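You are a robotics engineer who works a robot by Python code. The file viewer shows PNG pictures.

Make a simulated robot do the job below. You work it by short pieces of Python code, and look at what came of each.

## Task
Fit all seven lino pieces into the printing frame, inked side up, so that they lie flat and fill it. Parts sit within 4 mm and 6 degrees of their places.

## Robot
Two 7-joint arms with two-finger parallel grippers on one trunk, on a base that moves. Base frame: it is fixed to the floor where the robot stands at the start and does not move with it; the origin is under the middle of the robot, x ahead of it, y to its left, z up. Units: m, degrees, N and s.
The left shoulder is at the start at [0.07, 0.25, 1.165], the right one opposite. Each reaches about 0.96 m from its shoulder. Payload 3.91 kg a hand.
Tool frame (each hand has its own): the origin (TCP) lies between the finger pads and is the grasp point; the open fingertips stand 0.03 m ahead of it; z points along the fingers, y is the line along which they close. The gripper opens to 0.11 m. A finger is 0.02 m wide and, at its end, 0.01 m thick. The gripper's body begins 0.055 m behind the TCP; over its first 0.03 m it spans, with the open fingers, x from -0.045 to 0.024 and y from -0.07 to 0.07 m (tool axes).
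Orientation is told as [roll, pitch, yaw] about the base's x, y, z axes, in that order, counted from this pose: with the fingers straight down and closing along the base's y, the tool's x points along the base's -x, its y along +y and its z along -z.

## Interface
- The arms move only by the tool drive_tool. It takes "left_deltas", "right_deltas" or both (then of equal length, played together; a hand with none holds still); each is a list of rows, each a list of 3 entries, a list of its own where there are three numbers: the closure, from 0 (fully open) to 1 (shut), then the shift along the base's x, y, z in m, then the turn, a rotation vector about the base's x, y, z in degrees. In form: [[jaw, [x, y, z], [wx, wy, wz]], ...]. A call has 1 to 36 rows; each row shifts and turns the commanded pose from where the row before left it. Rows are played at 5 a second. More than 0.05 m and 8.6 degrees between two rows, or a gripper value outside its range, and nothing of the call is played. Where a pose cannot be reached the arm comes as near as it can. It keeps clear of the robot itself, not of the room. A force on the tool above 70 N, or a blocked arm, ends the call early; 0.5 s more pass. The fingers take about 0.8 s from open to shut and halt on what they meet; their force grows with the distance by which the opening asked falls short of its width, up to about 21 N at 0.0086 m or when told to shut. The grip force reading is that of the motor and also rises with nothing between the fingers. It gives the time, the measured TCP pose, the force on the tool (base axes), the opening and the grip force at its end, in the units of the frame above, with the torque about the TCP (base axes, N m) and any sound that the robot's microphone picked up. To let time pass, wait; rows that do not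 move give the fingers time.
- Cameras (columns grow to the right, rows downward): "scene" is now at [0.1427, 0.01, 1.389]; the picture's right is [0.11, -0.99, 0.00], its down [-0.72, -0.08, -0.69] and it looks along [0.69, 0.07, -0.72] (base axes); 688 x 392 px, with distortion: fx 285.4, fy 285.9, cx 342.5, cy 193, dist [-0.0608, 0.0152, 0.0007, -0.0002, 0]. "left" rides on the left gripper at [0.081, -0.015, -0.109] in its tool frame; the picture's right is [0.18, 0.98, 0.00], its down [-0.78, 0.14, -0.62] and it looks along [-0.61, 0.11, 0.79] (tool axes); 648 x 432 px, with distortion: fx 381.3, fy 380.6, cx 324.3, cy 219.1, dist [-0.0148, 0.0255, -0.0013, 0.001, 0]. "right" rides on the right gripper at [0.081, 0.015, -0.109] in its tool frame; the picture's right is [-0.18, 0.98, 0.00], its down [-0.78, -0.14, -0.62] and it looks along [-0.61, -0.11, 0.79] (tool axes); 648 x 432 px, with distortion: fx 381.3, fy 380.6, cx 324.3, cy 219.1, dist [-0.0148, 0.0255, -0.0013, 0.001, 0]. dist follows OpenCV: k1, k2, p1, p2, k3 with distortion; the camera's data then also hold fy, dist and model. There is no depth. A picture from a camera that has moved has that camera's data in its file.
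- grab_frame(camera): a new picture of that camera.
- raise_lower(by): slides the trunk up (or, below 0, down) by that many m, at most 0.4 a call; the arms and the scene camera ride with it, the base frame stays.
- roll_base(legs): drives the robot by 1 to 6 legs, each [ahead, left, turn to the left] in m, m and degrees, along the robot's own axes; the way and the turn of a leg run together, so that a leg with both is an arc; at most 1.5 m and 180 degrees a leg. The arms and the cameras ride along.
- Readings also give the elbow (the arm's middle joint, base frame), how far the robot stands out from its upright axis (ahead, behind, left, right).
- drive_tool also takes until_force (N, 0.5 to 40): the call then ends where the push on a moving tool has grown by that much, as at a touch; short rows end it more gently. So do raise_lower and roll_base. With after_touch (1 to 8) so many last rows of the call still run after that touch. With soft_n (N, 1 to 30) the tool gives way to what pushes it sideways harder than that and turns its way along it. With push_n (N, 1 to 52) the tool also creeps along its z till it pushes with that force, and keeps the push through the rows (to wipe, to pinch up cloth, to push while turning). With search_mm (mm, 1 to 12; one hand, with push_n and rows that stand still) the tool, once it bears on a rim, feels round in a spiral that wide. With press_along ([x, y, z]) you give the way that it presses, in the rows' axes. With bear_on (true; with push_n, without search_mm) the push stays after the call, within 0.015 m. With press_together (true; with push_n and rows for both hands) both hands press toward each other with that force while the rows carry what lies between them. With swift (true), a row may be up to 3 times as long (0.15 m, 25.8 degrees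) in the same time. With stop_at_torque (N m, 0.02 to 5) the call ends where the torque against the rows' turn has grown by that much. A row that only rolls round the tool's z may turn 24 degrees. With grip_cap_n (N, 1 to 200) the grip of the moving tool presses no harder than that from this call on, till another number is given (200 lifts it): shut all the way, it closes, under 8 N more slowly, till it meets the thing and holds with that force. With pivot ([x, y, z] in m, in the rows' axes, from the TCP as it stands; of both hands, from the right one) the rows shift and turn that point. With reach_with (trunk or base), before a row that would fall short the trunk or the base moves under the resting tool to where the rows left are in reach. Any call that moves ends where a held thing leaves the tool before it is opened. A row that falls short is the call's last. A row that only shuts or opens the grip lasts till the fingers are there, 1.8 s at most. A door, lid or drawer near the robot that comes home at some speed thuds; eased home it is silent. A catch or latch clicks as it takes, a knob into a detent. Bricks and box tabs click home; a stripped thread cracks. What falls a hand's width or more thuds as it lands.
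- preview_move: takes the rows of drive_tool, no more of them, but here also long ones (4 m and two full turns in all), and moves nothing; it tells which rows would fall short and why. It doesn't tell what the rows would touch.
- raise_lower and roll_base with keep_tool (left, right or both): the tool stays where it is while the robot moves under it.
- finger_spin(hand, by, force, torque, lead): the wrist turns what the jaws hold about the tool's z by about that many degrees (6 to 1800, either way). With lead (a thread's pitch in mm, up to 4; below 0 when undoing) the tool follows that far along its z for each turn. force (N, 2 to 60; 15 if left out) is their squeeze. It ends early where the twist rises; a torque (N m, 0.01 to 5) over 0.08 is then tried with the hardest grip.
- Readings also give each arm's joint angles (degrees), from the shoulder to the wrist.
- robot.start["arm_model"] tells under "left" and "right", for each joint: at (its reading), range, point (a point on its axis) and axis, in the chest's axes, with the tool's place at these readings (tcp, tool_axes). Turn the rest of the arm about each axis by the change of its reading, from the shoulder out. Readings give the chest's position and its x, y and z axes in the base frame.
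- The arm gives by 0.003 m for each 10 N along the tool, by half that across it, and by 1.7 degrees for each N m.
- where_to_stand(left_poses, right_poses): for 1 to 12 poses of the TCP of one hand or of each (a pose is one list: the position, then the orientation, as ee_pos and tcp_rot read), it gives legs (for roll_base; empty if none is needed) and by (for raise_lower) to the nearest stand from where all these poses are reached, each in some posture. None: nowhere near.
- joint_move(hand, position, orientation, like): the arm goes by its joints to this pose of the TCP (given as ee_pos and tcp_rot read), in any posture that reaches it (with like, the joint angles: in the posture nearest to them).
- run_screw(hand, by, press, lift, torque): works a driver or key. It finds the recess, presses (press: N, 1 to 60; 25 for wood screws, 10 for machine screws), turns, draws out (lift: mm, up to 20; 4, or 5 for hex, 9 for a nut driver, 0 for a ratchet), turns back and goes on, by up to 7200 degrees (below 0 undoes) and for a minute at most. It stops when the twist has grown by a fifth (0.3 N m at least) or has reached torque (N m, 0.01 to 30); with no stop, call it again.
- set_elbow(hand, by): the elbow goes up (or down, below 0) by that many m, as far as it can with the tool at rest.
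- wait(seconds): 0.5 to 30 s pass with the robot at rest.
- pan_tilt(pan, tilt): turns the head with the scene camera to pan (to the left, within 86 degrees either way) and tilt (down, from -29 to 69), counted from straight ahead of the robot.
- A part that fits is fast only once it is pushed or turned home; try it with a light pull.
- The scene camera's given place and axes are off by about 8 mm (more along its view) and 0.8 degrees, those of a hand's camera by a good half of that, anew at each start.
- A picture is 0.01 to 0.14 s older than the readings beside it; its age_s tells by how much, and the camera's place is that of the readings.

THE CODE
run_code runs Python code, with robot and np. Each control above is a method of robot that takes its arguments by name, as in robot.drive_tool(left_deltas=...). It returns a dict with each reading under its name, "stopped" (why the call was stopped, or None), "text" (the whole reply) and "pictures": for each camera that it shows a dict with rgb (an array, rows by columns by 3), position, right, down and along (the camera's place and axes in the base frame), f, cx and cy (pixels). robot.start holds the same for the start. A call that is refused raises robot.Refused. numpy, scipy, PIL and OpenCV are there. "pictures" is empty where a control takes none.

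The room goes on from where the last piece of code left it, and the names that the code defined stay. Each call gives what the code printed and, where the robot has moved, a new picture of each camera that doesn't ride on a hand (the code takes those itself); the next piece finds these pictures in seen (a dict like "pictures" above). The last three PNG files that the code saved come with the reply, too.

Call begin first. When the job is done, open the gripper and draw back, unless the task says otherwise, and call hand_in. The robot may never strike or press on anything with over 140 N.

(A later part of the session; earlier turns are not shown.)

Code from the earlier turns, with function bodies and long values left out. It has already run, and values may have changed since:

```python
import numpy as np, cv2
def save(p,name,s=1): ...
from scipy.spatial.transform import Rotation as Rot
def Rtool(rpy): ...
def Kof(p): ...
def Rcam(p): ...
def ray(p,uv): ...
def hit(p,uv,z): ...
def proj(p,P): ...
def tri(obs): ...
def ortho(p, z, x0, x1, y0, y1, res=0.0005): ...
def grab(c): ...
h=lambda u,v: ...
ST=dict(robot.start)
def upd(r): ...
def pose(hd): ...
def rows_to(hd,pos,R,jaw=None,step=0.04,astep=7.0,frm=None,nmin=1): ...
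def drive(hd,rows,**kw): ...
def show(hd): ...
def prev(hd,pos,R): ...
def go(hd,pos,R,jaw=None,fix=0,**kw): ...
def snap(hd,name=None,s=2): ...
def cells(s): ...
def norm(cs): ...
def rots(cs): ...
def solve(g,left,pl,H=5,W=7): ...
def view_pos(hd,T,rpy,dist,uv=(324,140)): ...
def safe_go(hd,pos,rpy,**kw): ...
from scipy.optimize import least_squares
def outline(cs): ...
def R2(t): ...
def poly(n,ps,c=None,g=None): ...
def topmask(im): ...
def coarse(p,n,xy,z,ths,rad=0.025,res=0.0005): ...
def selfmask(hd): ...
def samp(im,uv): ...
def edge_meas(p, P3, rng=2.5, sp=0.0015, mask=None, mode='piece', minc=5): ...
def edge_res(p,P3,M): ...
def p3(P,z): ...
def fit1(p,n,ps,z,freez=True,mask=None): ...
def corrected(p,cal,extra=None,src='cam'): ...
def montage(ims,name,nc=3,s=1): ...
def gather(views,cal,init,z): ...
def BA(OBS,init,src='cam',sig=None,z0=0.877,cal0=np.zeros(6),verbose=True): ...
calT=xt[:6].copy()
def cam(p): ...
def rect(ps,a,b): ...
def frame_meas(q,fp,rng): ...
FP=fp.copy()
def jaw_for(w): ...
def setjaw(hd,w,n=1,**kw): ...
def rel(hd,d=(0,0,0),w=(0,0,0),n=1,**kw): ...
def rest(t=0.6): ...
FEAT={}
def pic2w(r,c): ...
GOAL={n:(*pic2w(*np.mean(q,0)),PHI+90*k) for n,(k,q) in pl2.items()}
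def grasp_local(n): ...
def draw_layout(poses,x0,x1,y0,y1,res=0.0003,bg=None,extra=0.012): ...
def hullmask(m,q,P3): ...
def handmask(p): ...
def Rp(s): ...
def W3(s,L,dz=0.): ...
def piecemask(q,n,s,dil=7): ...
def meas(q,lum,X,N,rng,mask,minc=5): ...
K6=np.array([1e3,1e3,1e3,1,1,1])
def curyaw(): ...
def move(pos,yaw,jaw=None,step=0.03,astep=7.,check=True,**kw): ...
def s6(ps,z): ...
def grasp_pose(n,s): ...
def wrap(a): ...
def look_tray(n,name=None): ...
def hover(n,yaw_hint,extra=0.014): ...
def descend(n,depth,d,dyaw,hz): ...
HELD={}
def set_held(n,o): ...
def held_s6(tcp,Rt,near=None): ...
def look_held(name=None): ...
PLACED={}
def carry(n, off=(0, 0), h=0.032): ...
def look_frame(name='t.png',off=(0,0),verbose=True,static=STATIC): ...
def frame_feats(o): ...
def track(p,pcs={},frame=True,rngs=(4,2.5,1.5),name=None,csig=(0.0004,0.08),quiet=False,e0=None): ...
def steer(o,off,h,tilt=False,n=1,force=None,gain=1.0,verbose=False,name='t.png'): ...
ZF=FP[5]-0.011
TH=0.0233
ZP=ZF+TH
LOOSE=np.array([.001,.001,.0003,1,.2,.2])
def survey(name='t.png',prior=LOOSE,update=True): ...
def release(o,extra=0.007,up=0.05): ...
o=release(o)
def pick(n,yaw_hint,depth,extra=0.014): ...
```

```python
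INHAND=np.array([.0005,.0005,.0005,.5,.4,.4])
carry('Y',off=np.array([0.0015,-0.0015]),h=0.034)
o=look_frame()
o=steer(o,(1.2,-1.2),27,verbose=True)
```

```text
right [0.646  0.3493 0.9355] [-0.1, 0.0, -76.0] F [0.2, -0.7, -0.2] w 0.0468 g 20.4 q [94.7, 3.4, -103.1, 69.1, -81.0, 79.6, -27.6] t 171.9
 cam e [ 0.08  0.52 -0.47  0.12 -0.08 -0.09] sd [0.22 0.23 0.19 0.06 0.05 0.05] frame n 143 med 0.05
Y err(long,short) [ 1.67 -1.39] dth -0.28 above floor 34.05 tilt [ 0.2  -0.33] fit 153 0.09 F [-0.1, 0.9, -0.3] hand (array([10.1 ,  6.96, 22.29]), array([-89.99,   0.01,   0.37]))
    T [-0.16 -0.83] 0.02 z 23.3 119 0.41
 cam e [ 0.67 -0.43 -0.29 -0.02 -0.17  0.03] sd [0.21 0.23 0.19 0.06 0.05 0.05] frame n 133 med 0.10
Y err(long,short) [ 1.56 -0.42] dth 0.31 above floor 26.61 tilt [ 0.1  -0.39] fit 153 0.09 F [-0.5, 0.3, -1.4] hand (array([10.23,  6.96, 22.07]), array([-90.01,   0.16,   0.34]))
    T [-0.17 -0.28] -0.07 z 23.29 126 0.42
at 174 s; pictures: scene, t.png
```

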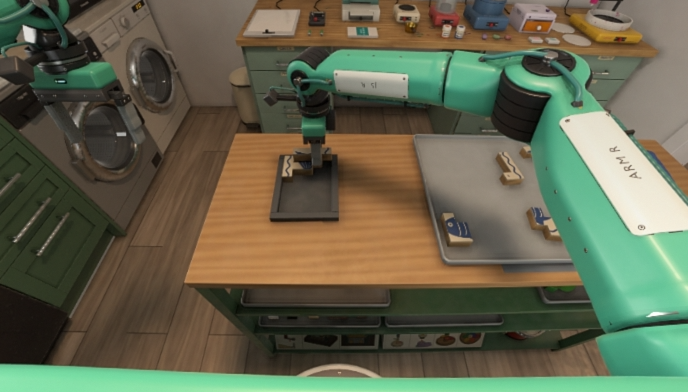

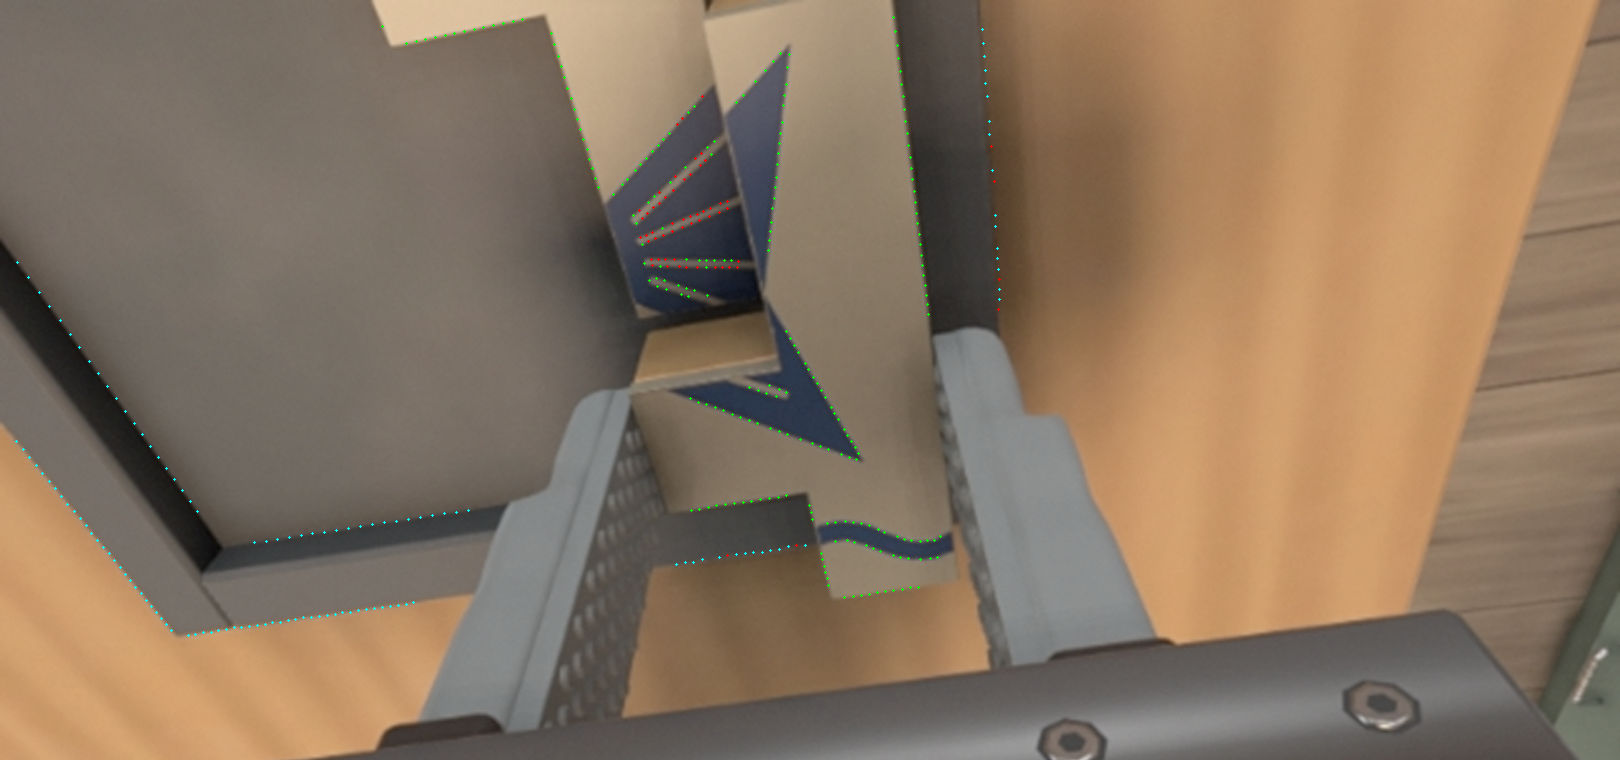

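```python
import inspect
def track(p,pcs={},frame=True,rngs=(4,2.5,2.0),name=None,csig=(0.0004,0.08),quiet=False,e0=None):
    names=list(pcs); lum=(p['rgb'][...,0].astype(float)+p['rgb'][...,1])/2; hm=handmask(p)
    x0=np.r_[np.zeros(6),np.ravel([pcs[n][0] for n in names])]; sg=np.r_[[csig[0]]*3,[csig[1]]*3,np.ravel([pcs[n][1] for n in names])]; x=x0.copy()
    if e0 is not None: x[:6]=e0
    for rng in rngs:
        q=corrected(p,calT,x[:6],'tcp'); S={n:x[6+6*i:12+6*i] for i,n in enumerate(names)}; PM={n:piecemask(q,n,S[n]) for n in names}; ms=[]
        for n in names:
            F=FEAT[n]; m1=hm.copy(); m0=hm.copy()
            for o in names:
                if o!=n:
                    m0|=PM[o]
                    if S[o][2]>S[n][2]+0.0015: m1|=PM[o]
            X=W3(S[n],F[:,:2]);N=np.c_[F[:,2:4],np.zeros(len(F))]@Rp(S[n]).T; parts=[]
            facing=((q['position']-X)*N).sum(1)>-0.002
            for ty,m in((0,m0),(1,m1)):
                sel=np.nonzero((F[:,4]==ty)&~(facing&(ty==0)))[0]; i,um,nn=meas(q,lum,X[sel],N[sel],rng,m,6); parts.append((F[sel[i],:2],um,nn))
            ms.append([np.vstack(z) for z in zip(*parts)])
        if frame:
            m=hm.copy()
            for n in names: m|=PM[n]
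            X,N,K=frame_feats(q['position']); i,um,nn=meas(q,lum,X,N,rng,m,3.5); fm=(X[i],um,nn,np.where(K[i]==0,1,0.6))
        def f(x,split=False):
            q=corrected(p,calT,x[:6],'tcp')
            r=[((proj(q,W3(x[6+6*i:12+6*i],L))-um)*nn).sum(1) for i,(L,um,nn) in enumerate(ms)]
            if frame: r.append(((proj(q,fm[0])-fm[1])*fm[2]).sum(1)*fm[3])
            if split: return r
            r=np.concatenate(r); c=max(1.2,0.4*rng); r=np.sign(r)*c*np.sqrt(np.log1p((r/c)**2))
            return np.r_[r/0.8,(x-x0)/sg]
        r=least_squares(f,x,x_scale=np.minimum(sg,np.tile([1e-3]*3+[.3]*3,len(names)+1)),method='lm');x=r.x
    sd=np.sqrt(np.diag(np.linalg.inv(r.jac.T@r.jac))); rs=f(x,True)
    out={'e':x[:6],'sde':sd[:6],'q':corrected(p,calT,x[:6],'tcp'),'p':p}
    q0=cam(p); dR=Rot.from_rotvec(x[3:6],degrees=True).as_matrix()
    out['tcp']=out['q']['position']+dR@(p['tcp']-q0['position']); out['Rt']=dR@p['Rt']
    for i,n in enumerate(names): out[n]=x[6+6*i:12+6*i]; out['sd'+n]=sd[6+6*i:12+6*i]; out['n'+n]=(len(rs[i]),round(float(np.median(abs(rs[i]))),2) if len(rs[i]) else 9)
    if not quiet:
        print(' cam e',(x[:6]*K6).round(2),'sd',(sd[:6]*K6).round(2),('frame n %d med %.2f'%(len(rs[-1]),np.median(abs(rs[-1])))) if frame and len(rs[-1]) else '')
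    if name:
        q=out['q'];v=cv2.resize(p['rgb'],None,fx=2.5,fy=2.5,interpolation=cv2.INTER_CUBIC)
        v=(255*(v/255.)**0.75).astype(np.uint8)
        for i,(L,um,nn) in enumerate(ms):
            for u,e in zip(um,rs[i]): cv2.circle(v,tuple(np.round((u+.5)*2.5-.5).astype(int).tolist()),1,(0,255,0) if abs(e)<.6 else (255,0,0),-1)
        if frame:
            for u,e in zip(fm[1],rs[-1]): cv2.circle(v,tuple(np.round((u+.5)*2.5-.5).astype(int).tolist()),1,(0,255,255) if abs(e)<.6 else (255,0,0),-1)
        save(v[:760],name)
    return out
o=look_frame()
o=steer(o,(1.2,-1.3),25.5)
o=steer(o,(1.2,-1.3),17,n=4,force=3,gain=0.5,verbose=True)
def servo(o,off,h0,h1,tol=0.3,tolth=0.25,maxit=8,force=None):
    for i in range(maxit):
        e=np.array(off)-o['err']*1e3
        if abs(e).max()<tol and abs(o['dth'])<tolth: break
        h=h0 if abs(o['h']*1e3-h0)>abs(o['h']*1e3-h1) else h1
        o=steer(o,off,h,gain=0.8 if abs(e).max()>1 else 0.55,force=force)
    return o
o=servo(o,(0.2,-0.2),15,13.5)
```

```text
cam e [ 0.67 -0.51 -0.34 -0.   -0.23  0.01] sd [0.21 0.22 0.19 0.06 0.05 0.05] frame n 134 med 0.13
Y err(long,short) [ 1.61 -0.43] dth 0.3 above floor 26.63 tilt [ 0.18 -0.33] fit 153 0.09 F [0.5, 0.2, 0.5] hand (array([10.26,  6.96, 21.98]), array([-90.01,   0.25,   0.34]))
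    T [-0.14 -0.28] -0.01 z 23.28 126 0.44
Y err(long,short) [ 0.87 -1.46] dth 0.28 above floor 25.18 tilt [ 0.16 -0.28] fit 153 0.09 F [-0.1, 0.2, 0.7] hand (array([10.27,  6.97, 21.94]), array([-90.  ,   0.29,   0.4 ]))
 cam e [ 0.05  0.36 -0.29  0.08 -0.03 -0.04] sd [0.2  0.22 0.18 0.06 0.05 0.05] frame n 128 med 0.07
Y err(long,short) [ 1.22 -1.91] dth -0.24 above floor 17.06 tilt [ 0.32 -0.28] fit 154 0.09 F [-0.6, -0.4, -0.7] hand (array([10.22,  6.97, 21.99]), array([-90.  ,   0.27,   0.4 ]))
    T [-0.19 -0.62] -0.01 z 23.3 130 0.52
Y err(long,short) [0.67 0.44] dth -0.25 above floor 14.14 tilt [ 0.45 -0.26] fit 155 0.08 F [-0.5, 0.3, 0.1] hand (array([10.32,  6.98, 21.79]), array([-90.01,   0.39,   0.45]))
Y err(long,short) [-0.24 -0.01] dth 0.21 above floor 14.51 tilt [0.88 0.01] fit 154 0.08 F [0.4, 0.0, 0.7] hand (array([10.28,  6.98, 21.87]), array([-90.02,   0.35,   0.39]))
Y err(long,short) [-0.07  0.12] dth 0.25 above floor 13.7 tilt [ 0.86 -0.01] fit 155 0.08 F [0.3, -0.4, -1.0] hand (array([10.32,  6.97, 21.81]), array([-90.04,   0.37,   0.33]))
Y err(long,short) [ 0.14 -0.04] dth 0.23 above floor 14.53 tilt [0.67 0.06] fit 155 0.07 F [-0.3, 0.0, -0.8] hand (array([10.29,  6.97, 21.91]), array([-90.04,   0.3 ,   0.28]))
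at 182 s; pictures: scene, t.png
```

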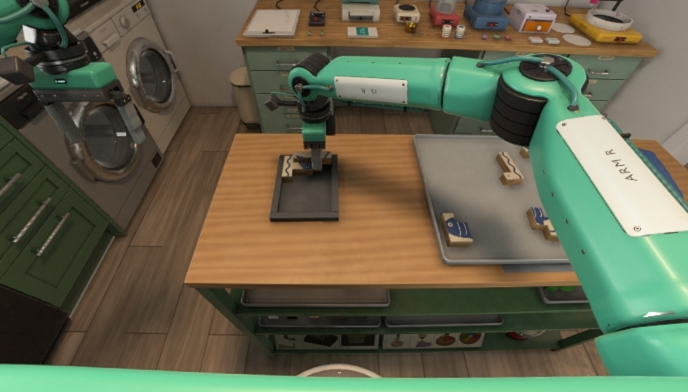

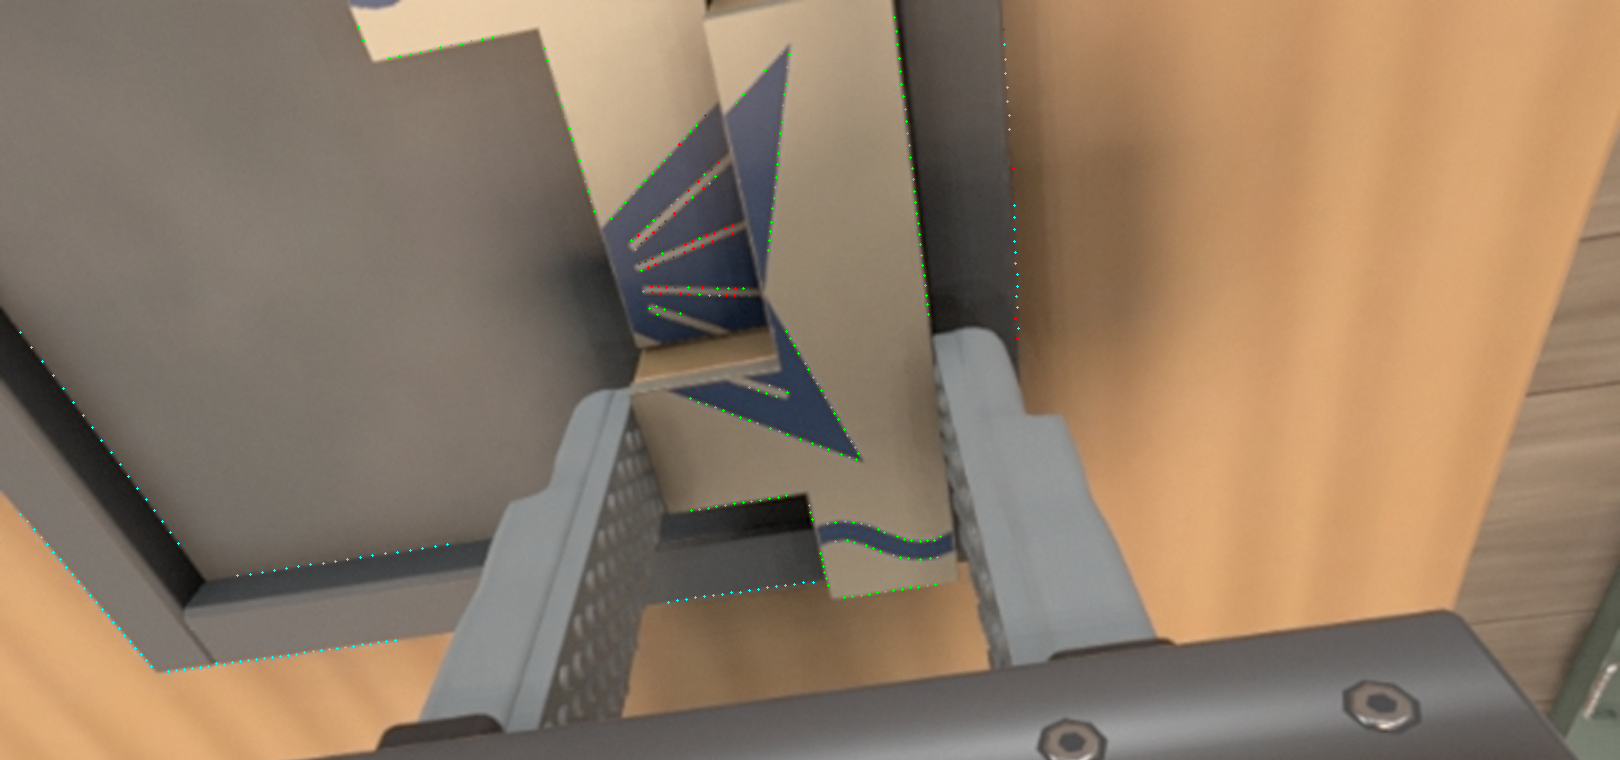

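```python
show('right')
r=rel('right',(0,0,-0.009),n=5,until_force=4); o=look_frame(); show('right')
```

```text
right [0.6436 0.3507 0.9151] [-0.3, 0.4, -75.5] F [-0.3, 0.0, -0.8] w 0.0468 g 20.8 q [93.1, 3.4, -103.7, 69.1, -81.9, 78.2, -28.0] t 182.1
 cam e [-0.3   0.38 -0.96  0.17 -0.06 -0.08] sd [0.19 0.21 0.18 0.06 0.05 0.05] frame n 118 med 0.12
Y err(long,short) [ 0.2  -0.18] dth 0.19 above floor 5.94 tilt [0.85 0.12] fit 156 0.07 F [0.6, 0.5, -0.1] hand (array([10.32,  6.99, 21.8 ]), array([-90.03,   0.3 ,   0.29]))
    T [-0.07 -0.39] -0.13 z 23.3 108 0.46
right [0.6449 0.3495 0.9078] [-0.3, 0.4, -75.5] F [0.6, 0.5, -0.1] w 0.0468 g 20.5 q [92.4, 3.3, -104.0, 68.8, -82.4, 77.6, -28.0] t 184.0
at 184 s; pictures: scene, t.png
```

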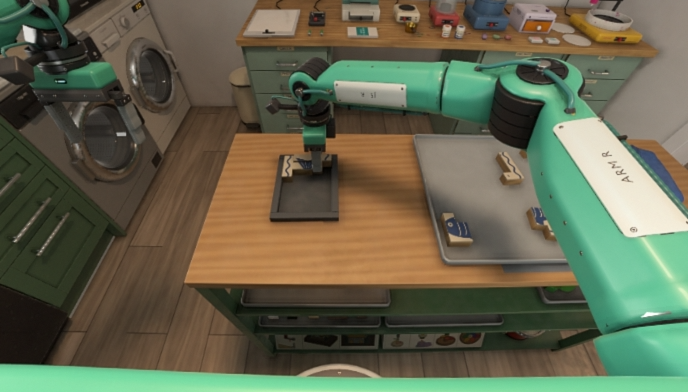

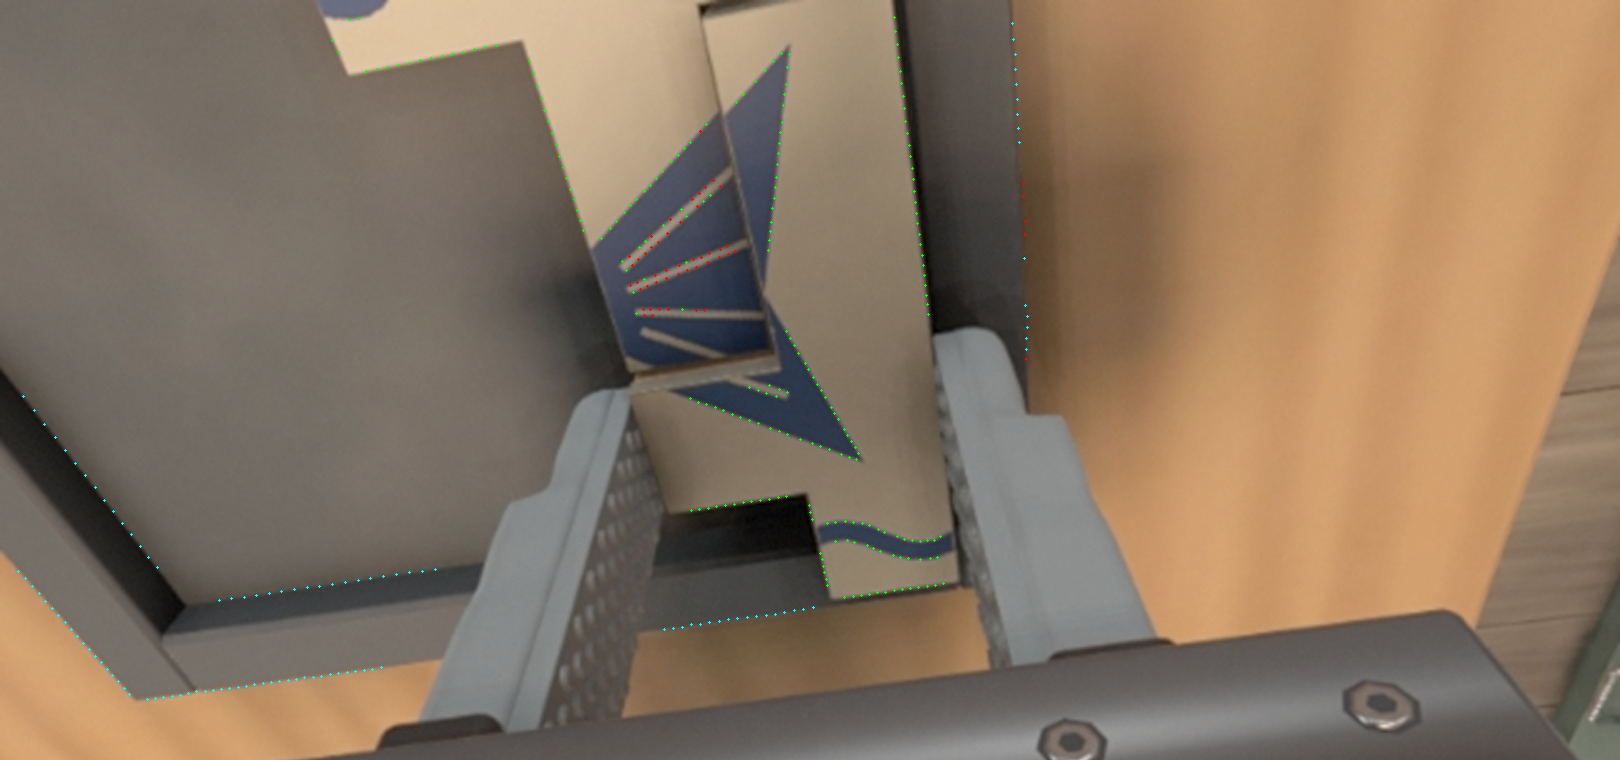

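```python
r=rel('right',(0,0,-0.009),n=8,until_force=3); o=look_frame(); show('right')
if o['h']<0.0015: o=release(o)
```

```text
STOPPED stopped in row 8 (right hand): the force on the tool changed by as much as was asked; the commanded pose now lies on the row's line, as far along as the tool got
 cam e [-0.09 -0.02  0.1   0.05 -0.03 -0.07] sd [0.19 0.21 0.18 0.06 0.05 0.05] frame n 124 med 0.14
Y err(long,short) [0.4  0.01] dth 0.2 above floor 0.52 tilt [0.58 0.01] fit 156 0.07 F [0.3, -0.2, 0.0] hand (array([10.28,  6.98, 21.92]), array([-90.04,   0.23,   0.3 ]))
    T [ 0.03 -0.23] -0.05 z 23.27 136 0.49
right [0.6448 0.3506 0.9013] [-0.2, 0.3, -75.5] F [0.3, -0.2, 0.0] w 0.0468 g 20.4 q [92.0, 3.1, -104.3, 68.7, -82.7, 77.3, -28.0] t 186.6
right [0.645  0.3506 0.9012] [-0.3, 0.1, -76.0] F [-0.2, 0.0, -0.2] w 0.0536 g 0.2 q [92.0, 3.0, -104.3, 68.6, -82.7, 77.4, -27.5] t 187.6
 cam e [-0.15 -0.01 -0.1   0.04 -0.03 -0.07] sd [0.2  0.22 0.2  0.06 0.05 0.05] frame n 124 med 0.16
    T [-0.09 -0.3 ] -0.13 z 22.62 tilt [-0.16 -0.02] (136, 0.51) sd [0.13 0.19 0.44 0.24 0.55 0.65]
    Y [ 0.29 -0.22] 0.19 z 23.63 tilt [ 0.54 -0.16] (186, 0.07) sd [0.09 0.2  0.3  0.09 0.34 0.36]
 cam e [-0.74  0.8  -1.49  0.19 -0.01 -0.1 ] sd [0.23 0.24 0.19 0.06 0.05 0.05] frame n 170 med 0.09
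    T [-0.32 -0.55] -0.16 z 23.28 tilt [0.01 0.  ] (115, 0.46) sd [0.15 0.15 0.3  0.28 0.2  0.2 ]
    Y [-0.13 -0.68] 0.13 z 23.4 tilt [0.13 0.07] (186, 0.13) sd [0.09 0.16 0.23 0.1  0.18 0.18]
at 191 s; pictures: scene, t0.png, t.png
```

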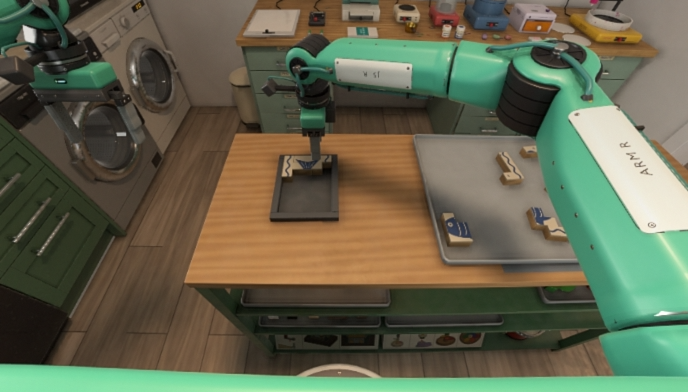

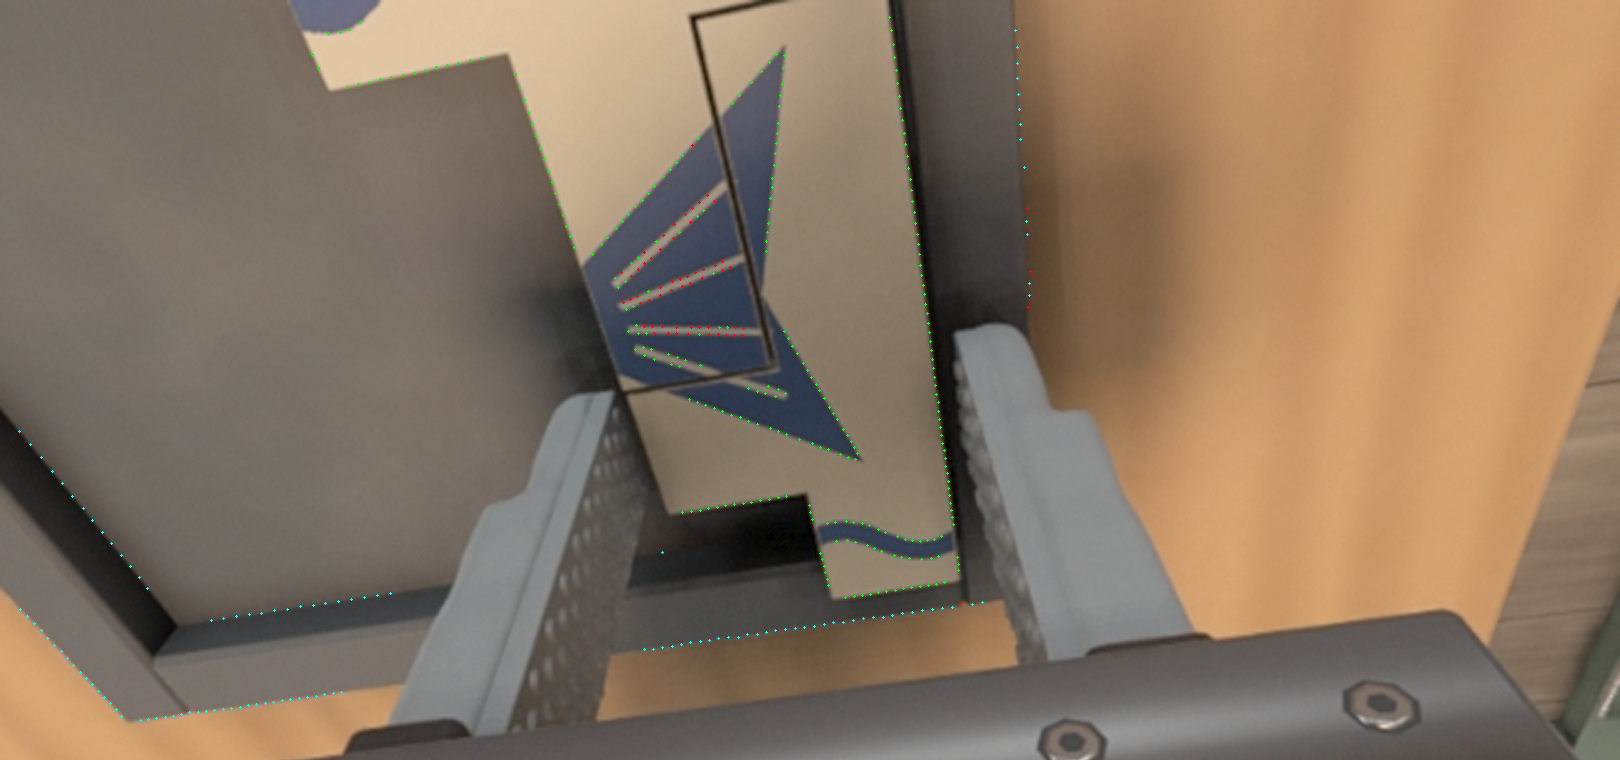

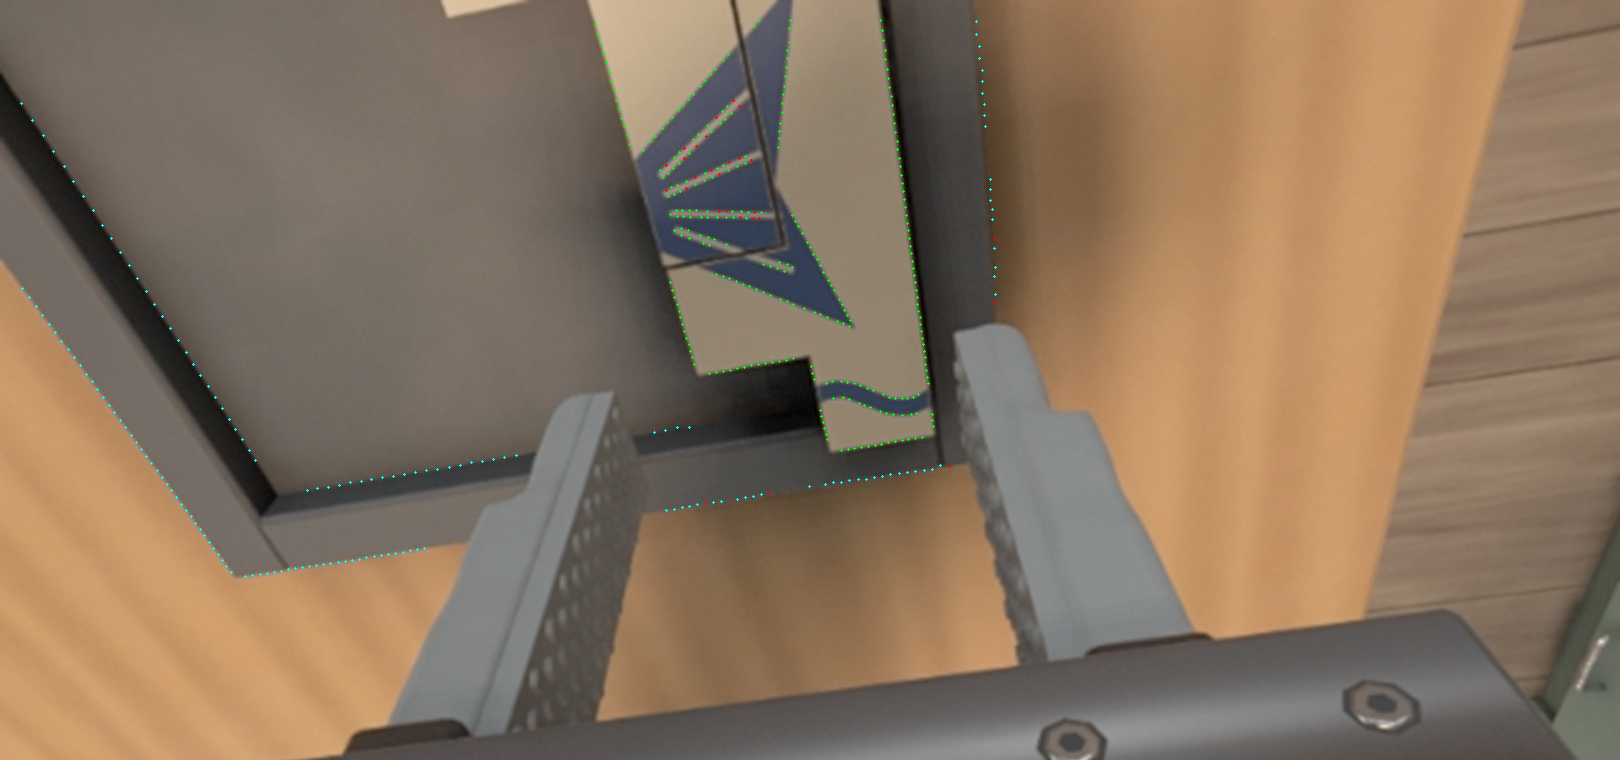

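```python
HELD0={}
def pick(n,yaw_hint,depth,extra=0.014):
    hover(n,yaw_hint,extra)
    d,dyaw,hz,o=look_tray(n)
    if o['n'+n][0]<60 or o['n'+n][1]>0.6 or np.linalg.norm(d)>0.005: raise Exception('bad fit')
    if not descend(n,depth,d,dyaw,hz): raise Exception('touch')
    setjaw('right',0.0); rest(); show('right')
    d,dyaw,hz,o=look_tray(n); print(set_held(n,o)); HELD0.update(HELD)
    rel('right',(0,0,0.012),n=3); look_held(); HELD.update(HELD0)
    rel('right',(0,0,0.06),n=4); look_held('t.png'); HELD.update(HELD0); show('right')
def look_frame(name='t.png',off=(0,0),verbose=True,static=np.array([.0005,.0005,.0001,.4,.05,.05])):
    rest(0.5); p=snap('right'); n=HELD['n']; g=GOAL[n]
    pcs={m:(PLACED[m],static) for m in PLACED}; pcs[n]=(held_s6(p['tcp'],p['Rt'],near=g[2]),INHAND)
    o=track(p,pcs,name=name,quiet=not verbose); s=o[n]; ih=set_held(n,o); HELD.update(HELD0)
    bot=W3(s,np.zeros((1,2)),-TH)[0]; mid=W3(s,np.zeros((1,2)),-TH*.7)[0]; err=R2(-FP[2])@(mid[:2]-g[:2])
    print(n,'err(long,short)',(err*1e3).round(2),'dth',round(s[3]-g[2],2),'above floor',round((bot[2]-ZF)*1e3,2),'tilt',s[4:].round(2),'fit',o['n'+n],'F',ST['right_ft_force'],'hand',*ih)
    if verbose:
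        for m in PLACED: print('   ',m,(R2(-FP[2])@(o[m][:2]-GOAL[m][:2])*1e3).round(2),round(o[m][3]-GOAL[m][2],2),o['n'+m])
    o['err']=err;o['dth']=s[3]-g[2];o['h']=bot[2]-ZF;o['bot']=bot;o['tilt']=s[4:]
    return o
INHAND=np.array([.0006,.0006,.0005,.4,.3,.3])
pick('F',-148,0.008,extra=0.012)
```

```text
right [ 0.7114 -0.2475  0.9205] [-0.2, 0.2, -148.1] F [-0.4, -0.3, 0.0] w 0.0595 g 0.0 q [101.8, 68.5, -112.9, 86.4, -84.7, 78.1, -3.3] t 197.7
F pose [ 724.11 -254.82  878.69   32.13   -0.01    0.01] (158, 0.12) off [ 1.12 -0.69] dyaw 0.23 tips above top 12.11
F pose [ 723.9  -254.63  878.26   31.98   -0.01    0.  ] (154, 0.11) off [-0.33  0.36] dyaw -0.33 tips above top 2.53
F pose [ 724.87 -254.84  878.7    31.98   -0.02    0.01] (156, 0.12) off [-0.09  0.21] dyaw -0.32 tips above top -8.62
right [ 0.7135 -0.2482  0.9001] [-0.2, 0.2, -147.7] F [-0.6, 0.1, 0.0] w 0.0595 g 0.0 q [99.6, 68.0, -113.1, 85.5, -85.0, 75.8, -4.1] t 201.2
right [ 0.7129 -0.2503  0.9014] [-0.3, 0.1, -147.7] F [0.2, -0.9, 0.9] w 0.0466 g 21.0 q [99.6, 68.0, -113.1, 85.3, -84.9, 75.9, -4.3] t 202.8
F pose [ 724.5  -256.68  879.42   32.22   -0.01    0.03] (150, 0.12) off [0.08 0.35] dyaw -0.08 tips above top -8.55
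(array([ 6.24, 11.71, 21.4 ]), array([179.92,  -0.18,   0.28]))
in hand (array([ 6.28, 11.71, 21.32]), array([179.9 ,  -0.31,   0.26])) (145, 0.12) tilt [-0.07  0.19] sd [0.36 0.36 0.35 0.13 0.23 0.22]
in hand (array([ 6.26, 11.73, 21.39]), array([179.83,  -0.4 ,   0.18])) (145, 0.15) tilt [-0.05  0.31] sd [0.36 0.36 0.35 0.13 0.23 0.22]
right [ 0.7135 -0.2494  0.9727] [-0.3, 0.1, -147.7] F [0.7, 0.2, 0.0] w 0.0466 g 20.8 q [104.4, 69.0, -109.6, 86.2, -84.2, 84.0, -4.2] t 206.5
at 206 s; pictures: scene, t0.png, t.png
```

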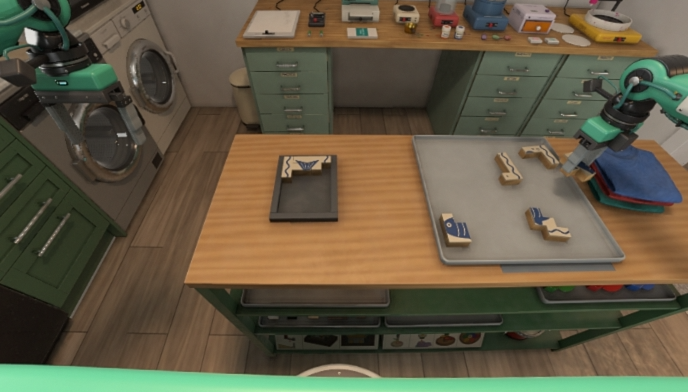

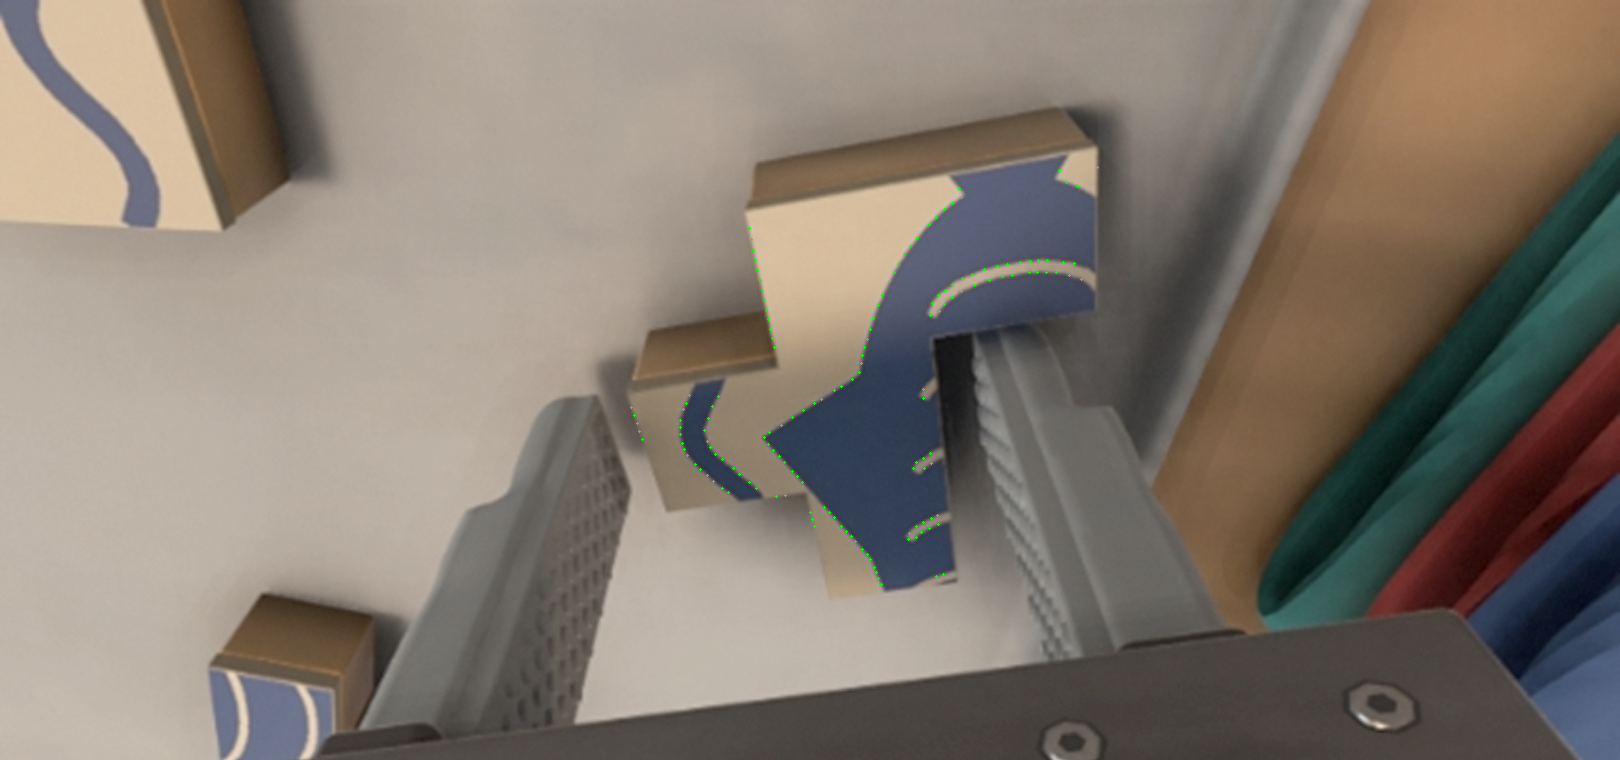

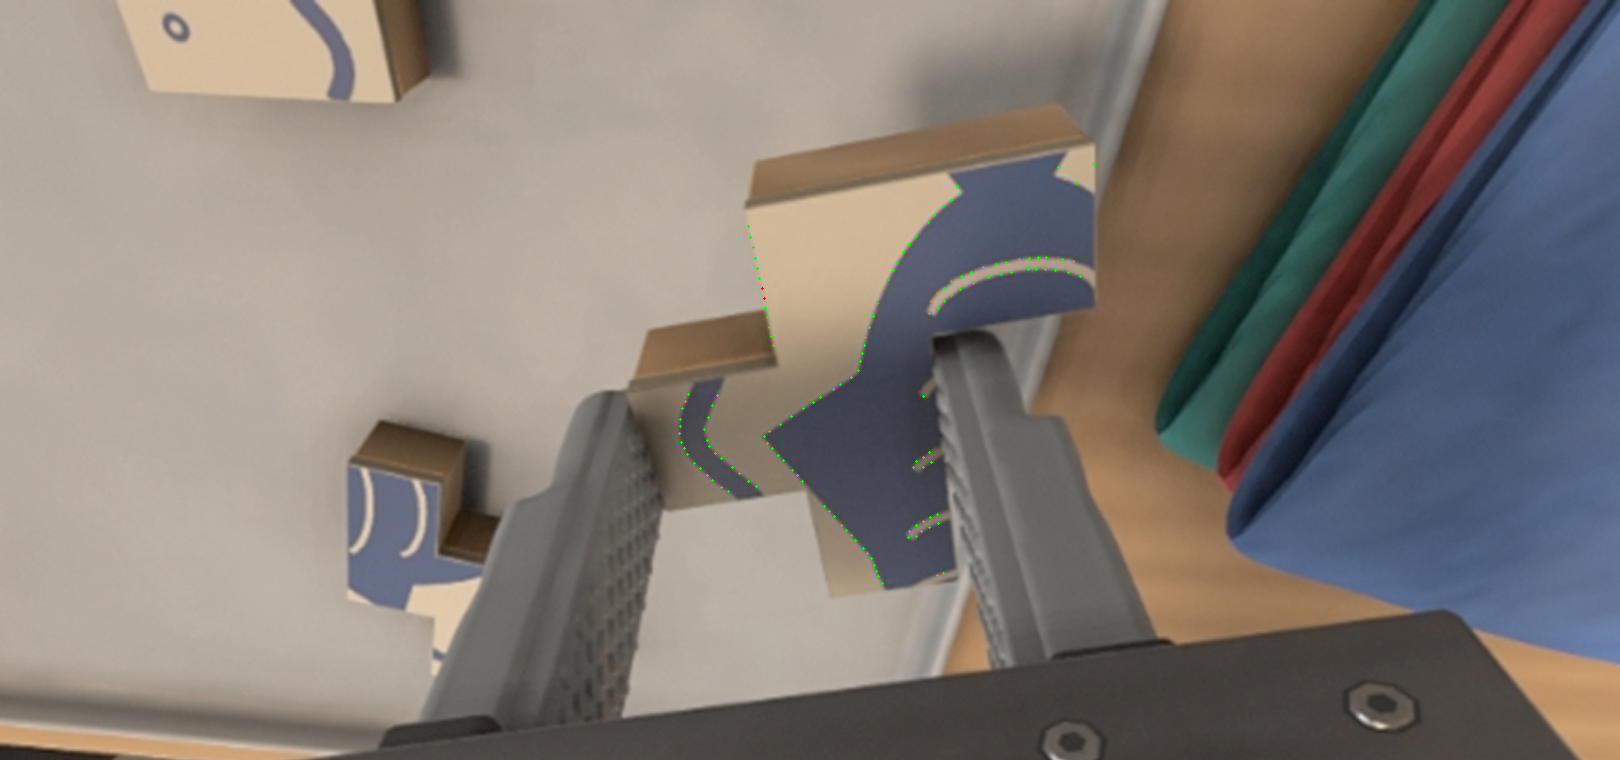

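```python
carry('F',off=np.array([-0.0025,-0.0025]),h=0.034)
o=look_frame()
o=steer(o,(-2.5,-2.5),27,tilt=True)
if abs(o['err']*1e3+2.5).max()<1.3:
    o=steer(o,(-2.5,-2.5),15,n=4,force=3,gain=0.5)
if abs(o['err']*1e3+2.5).max()<1.3 and o['h']<0.017:
    o=steer(o,(-2.5,-2.5),4,n=4,force=3,gain=0.5,verbose=True)
```

```text
right [0.5687 0.3923 0.9345] [0.1, 0.2, -166.0] F [0.6, -0.5, -0.6] w 0.0466 g 20.6 q [96.6, -1.2, -104.6, 76.2, -80.1, 77.2, 73.6] t 213.8
 cam e [-0.2   0.15 -0.81  0.08  0.02 -0.09] sd [0.26 0.22 0.12 0.06 0.06 0.04] frame n 120 med 0.13
F err(long,short) [-1.5  -1.44] dth -0.31 above floor 33.98 tilt [-0.43 -0.17] fit (159, 0.12) F [-0.4, -0.7, 0.1] hand [ 6.42 11.73 21.12] [179.99  -0.14   0.44]
    T [-0.21 -0.02] -0.15 (157, 0.12)
    Y [ 0.13 -0.37] 0.11 (14, 0.11)
F err(long,short) [-2.48 -2.34] dth 0.16 above floor 27.31 tilt [0.11 0.08] fit (160, 0.13) F [0.2, 0.4, 0.3] hand [ 6.39 11.72 21.19] [179.98  -0.14   0.43]
F err(long,short) [-2.9  -2.24] dth 0.17 above floor 14.85 tilt [ 0.08 -0.05] fit (158, 0.12) F [0.6, 0.5, -1.1] hand [ 6.47 11.72 21.02] [179.99  -0.07   0.45]
 cam e [-0.4   0.47 -0.5   0.11  0.05 -0.02] sd [0.26 0.2  0.1  0.06 0.06 0.05] frame n 107 med 0.12
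F err(long,short) [-2.91 -2.28] dth 0.16 above floor 4.26 tilt [0.17 0.08] fit (157, 0.12) F [-0.9, -0.3, 0.3] hand [ 6.41 11.71 21.14] [179.99  -0.12   0.44]
    T [-0.14 -0.18] -0.11 (153, 0.21)
    Y [ 0.22 -0.44] 0.12 (17, 0.07)
at 219 s; pictures: scene, t.png
```

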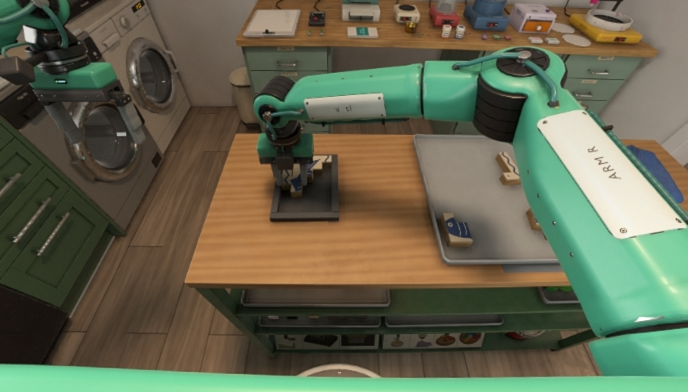

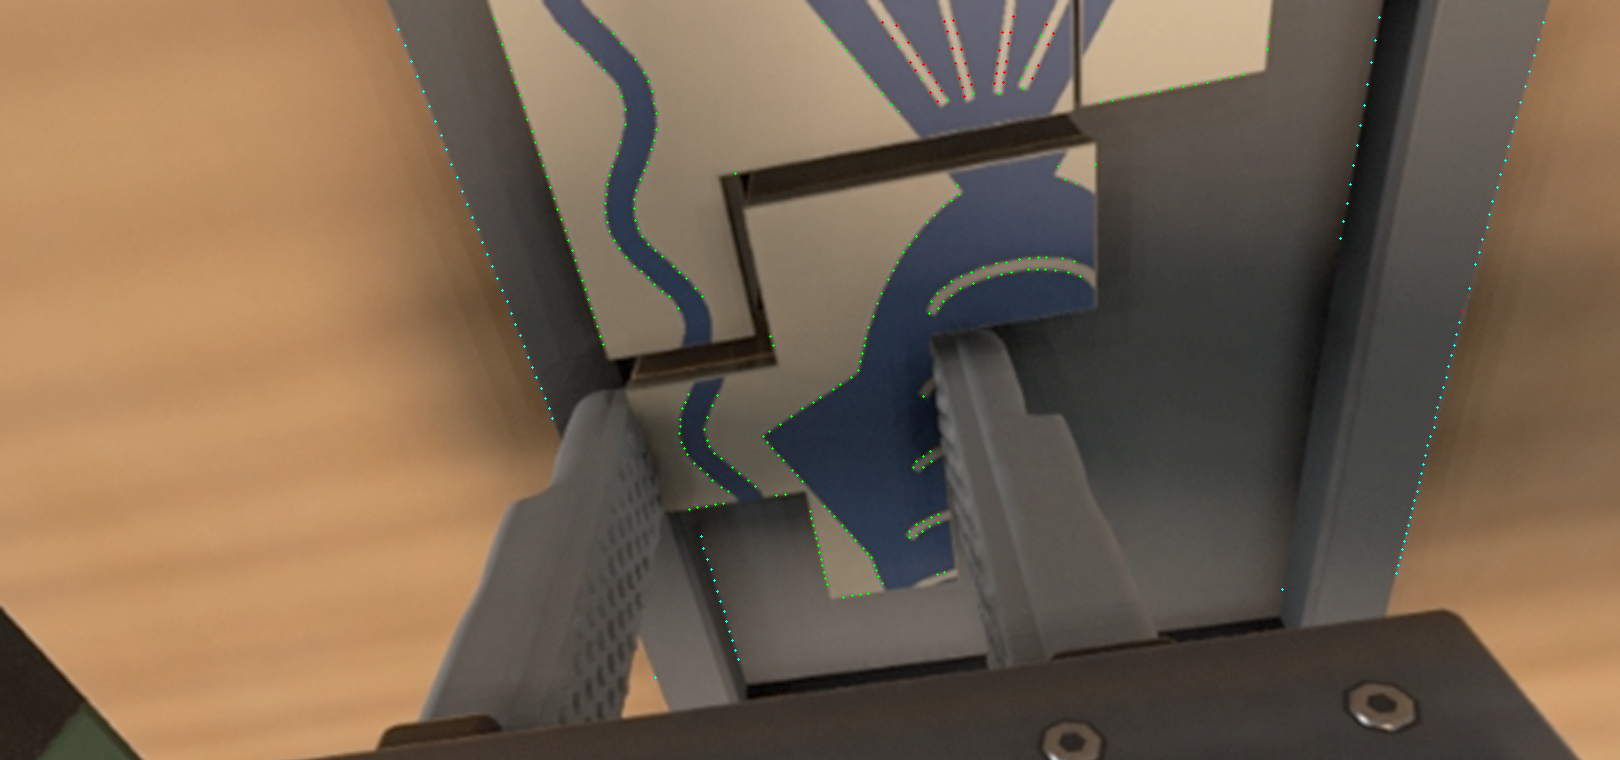

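```python
o=servo(o,(0.3,0.0),3.2,1.8,tol=0.25)
r=rel('right',(0,0,-0.007),n=7,until_force=3); o=look_frame(); show('right')
if o['h']<0.0015 and abs(o['err']).max()<0.0008: o=release(o)
```

```text
F err(long,short) [-0.55 -0.48] dth -0.33 above floor 2.04 tilt [0.03 0.11] fit (155, 0.13) F [0.3, 0.2, 0.2] hand [ 6.41 11.71 21.14] [179.98  -0.12   0.42]
F err(long,short) [ 0.09 -0.44] dth -0.34 above floor 2.61 tilt [0.01 0.15] fit (155, 0.12) F [0.5, 0.4, -0.3] hand [ 6.38 11.71 21.19] [179.97  -0.14   0.38]
F err(long,short) [ 0.31 -0.49] dth 0.21 above floor 2.24 tilt [-0.03  0.24] fit (155, 0.12) F [-0.8, 0.8, 0.0] hand [ 6.37 11.71 21.2 ] [179.98  -0.14   0.37]
F err(long,short) [ 0.39 -0.51] dth 0.21 above floor 3.02 tilt [-0.03  0.23] fit (155, 0.13) F [-0.1, 0.9, -0.6] hand [ 6.38 11.71 21.19] [179.97  -0.13   0.38]
F err(long,short) [ 0.67 -0.64] dth 0.21 above floor 2.07 tilt [-0.01  0.17] fit (155, 0.13) F [0.3, -0.3, -0.3] hand [ 6.47 11.72 21.02] [179.99  -0.06   0.46]
F err(long,short) [0.22 0.51] dth 0.19 above floor 2.34 tilt [-0.01  0.33] fit (155, 0.13) F [-0.6, 0.7, -1.3] hand [ 6.28 11.7  21.39] [179.95  -0.22   0.28]
F err(long,short) [0.42 0.36] dth -0.34 above floor 3.49 tilt [-0.12  0.3 ] fit (155, 0.11) F [-0.4, -0.2, -0.1] hand [ 6.4  11.71 21.15] [179.97  -0.12   0.4 ]
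F err(long,short) [0.66 0.39] dth -0.34 above floor 2.3 tilt [-0.14  0.29] fit (155, 0.12) F [0.3, 1.1, 1.0] hand [ 6.42 11.71 21.11] [179.98  -0.11   0.42]
STOPPED stopped in row 5 (right hand): the force on the tool changed by as much as was asked; the commanded pose now lies on the row's line, as far along as the tool got
 cam e [-0.13 -0.03 -0.07  0.05  0.02 -0.  ] sd [0.26 0.2  0.1  0.06 0.06 0.05] frame n 104 med 0.11
F err(long,short) [0.06 0.14] dth -0.34 above floor 0.25 tilt [-0.07  0.28] fit (155, 0.11) F [0.2, 0.4, 0.2] hand [ 6.34 11.71 21.28] [179.96  -0.18   0.35]
    T [-0.11 -0.09] -0.24 (186, 0.22)
    Y [-0.09 -0.36] 0.1 (22, 0.16)
right [0.57   0.3943 0.9006] [-0.3, -0.1, -166.1] F [0.2, 0.4, 0.2] w 0.0466 g 20.8 q [93.8, -1.8, -106.1, 74.8, -81.9, 75.0, 73.2] t 228.5
right [0.5702 0.394  0.9005] [-0.7, -0.1, -166.1] F [0.0, -0.4, -0.3] w 0.0537 g 0.0 q [93.7, -1.6, -106.0, 75.0, -81.9, 74.7, 73.1] t 230.1
 cam e [-0.11  0.16 -0.13  0.02  0.03  0.01] sd [0.33 0.22 0.11 0.07 0.06 0.05] frame n 103 med 0.08
    T [-0.04 -0.01] -0.21 z 23.04 tilt [-0.08 -0.  ] (186, 0.2) sd [0.34 0.12 0.17 0.17 0.57 0.46]
    Y [-0.18 -0.59] 0.06 z 22.59 tilt [ 0.18 -0.09] (22, 0.04) sd [0.42 0.41 1.1  0.58 0.87 0.97]
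    F [0.21 0.01] -0.22 z 23.41 tilt [-0.1  -0.08] (157, 0.11) sd [0.36 0.12 0.31 0.14 0.33 0.32]
 cam e [ 0.44  0.55 -0.26  0.06 -0.08 -0.  ] sd [0.26 0.23 0.14 0.06 0.05 0.04] frame n 195 med 0.09
    T [ 0.21 -0.04] -0.23 z 23.32 tilt [0.01 0.01] (116, 0.09) sd [0.16 0.09 0.22 0.17 0.2  0.19]
    Y [ 0.12 -0.68] 0.19 z 23.3 tilt [ 0. -0.] (13, 0.05) sd [0.32 0.97 0.3  0.66 0.2  0.2 ]
    F [0.26 0.03] -0.25 z 23.37 tilt [0.02 0.  ] (170, 0.07) sd [0.17 0.08 0.23 0.12 0.19 0.18]
at 233 s; pictures: scene, t0.png, t.png
```

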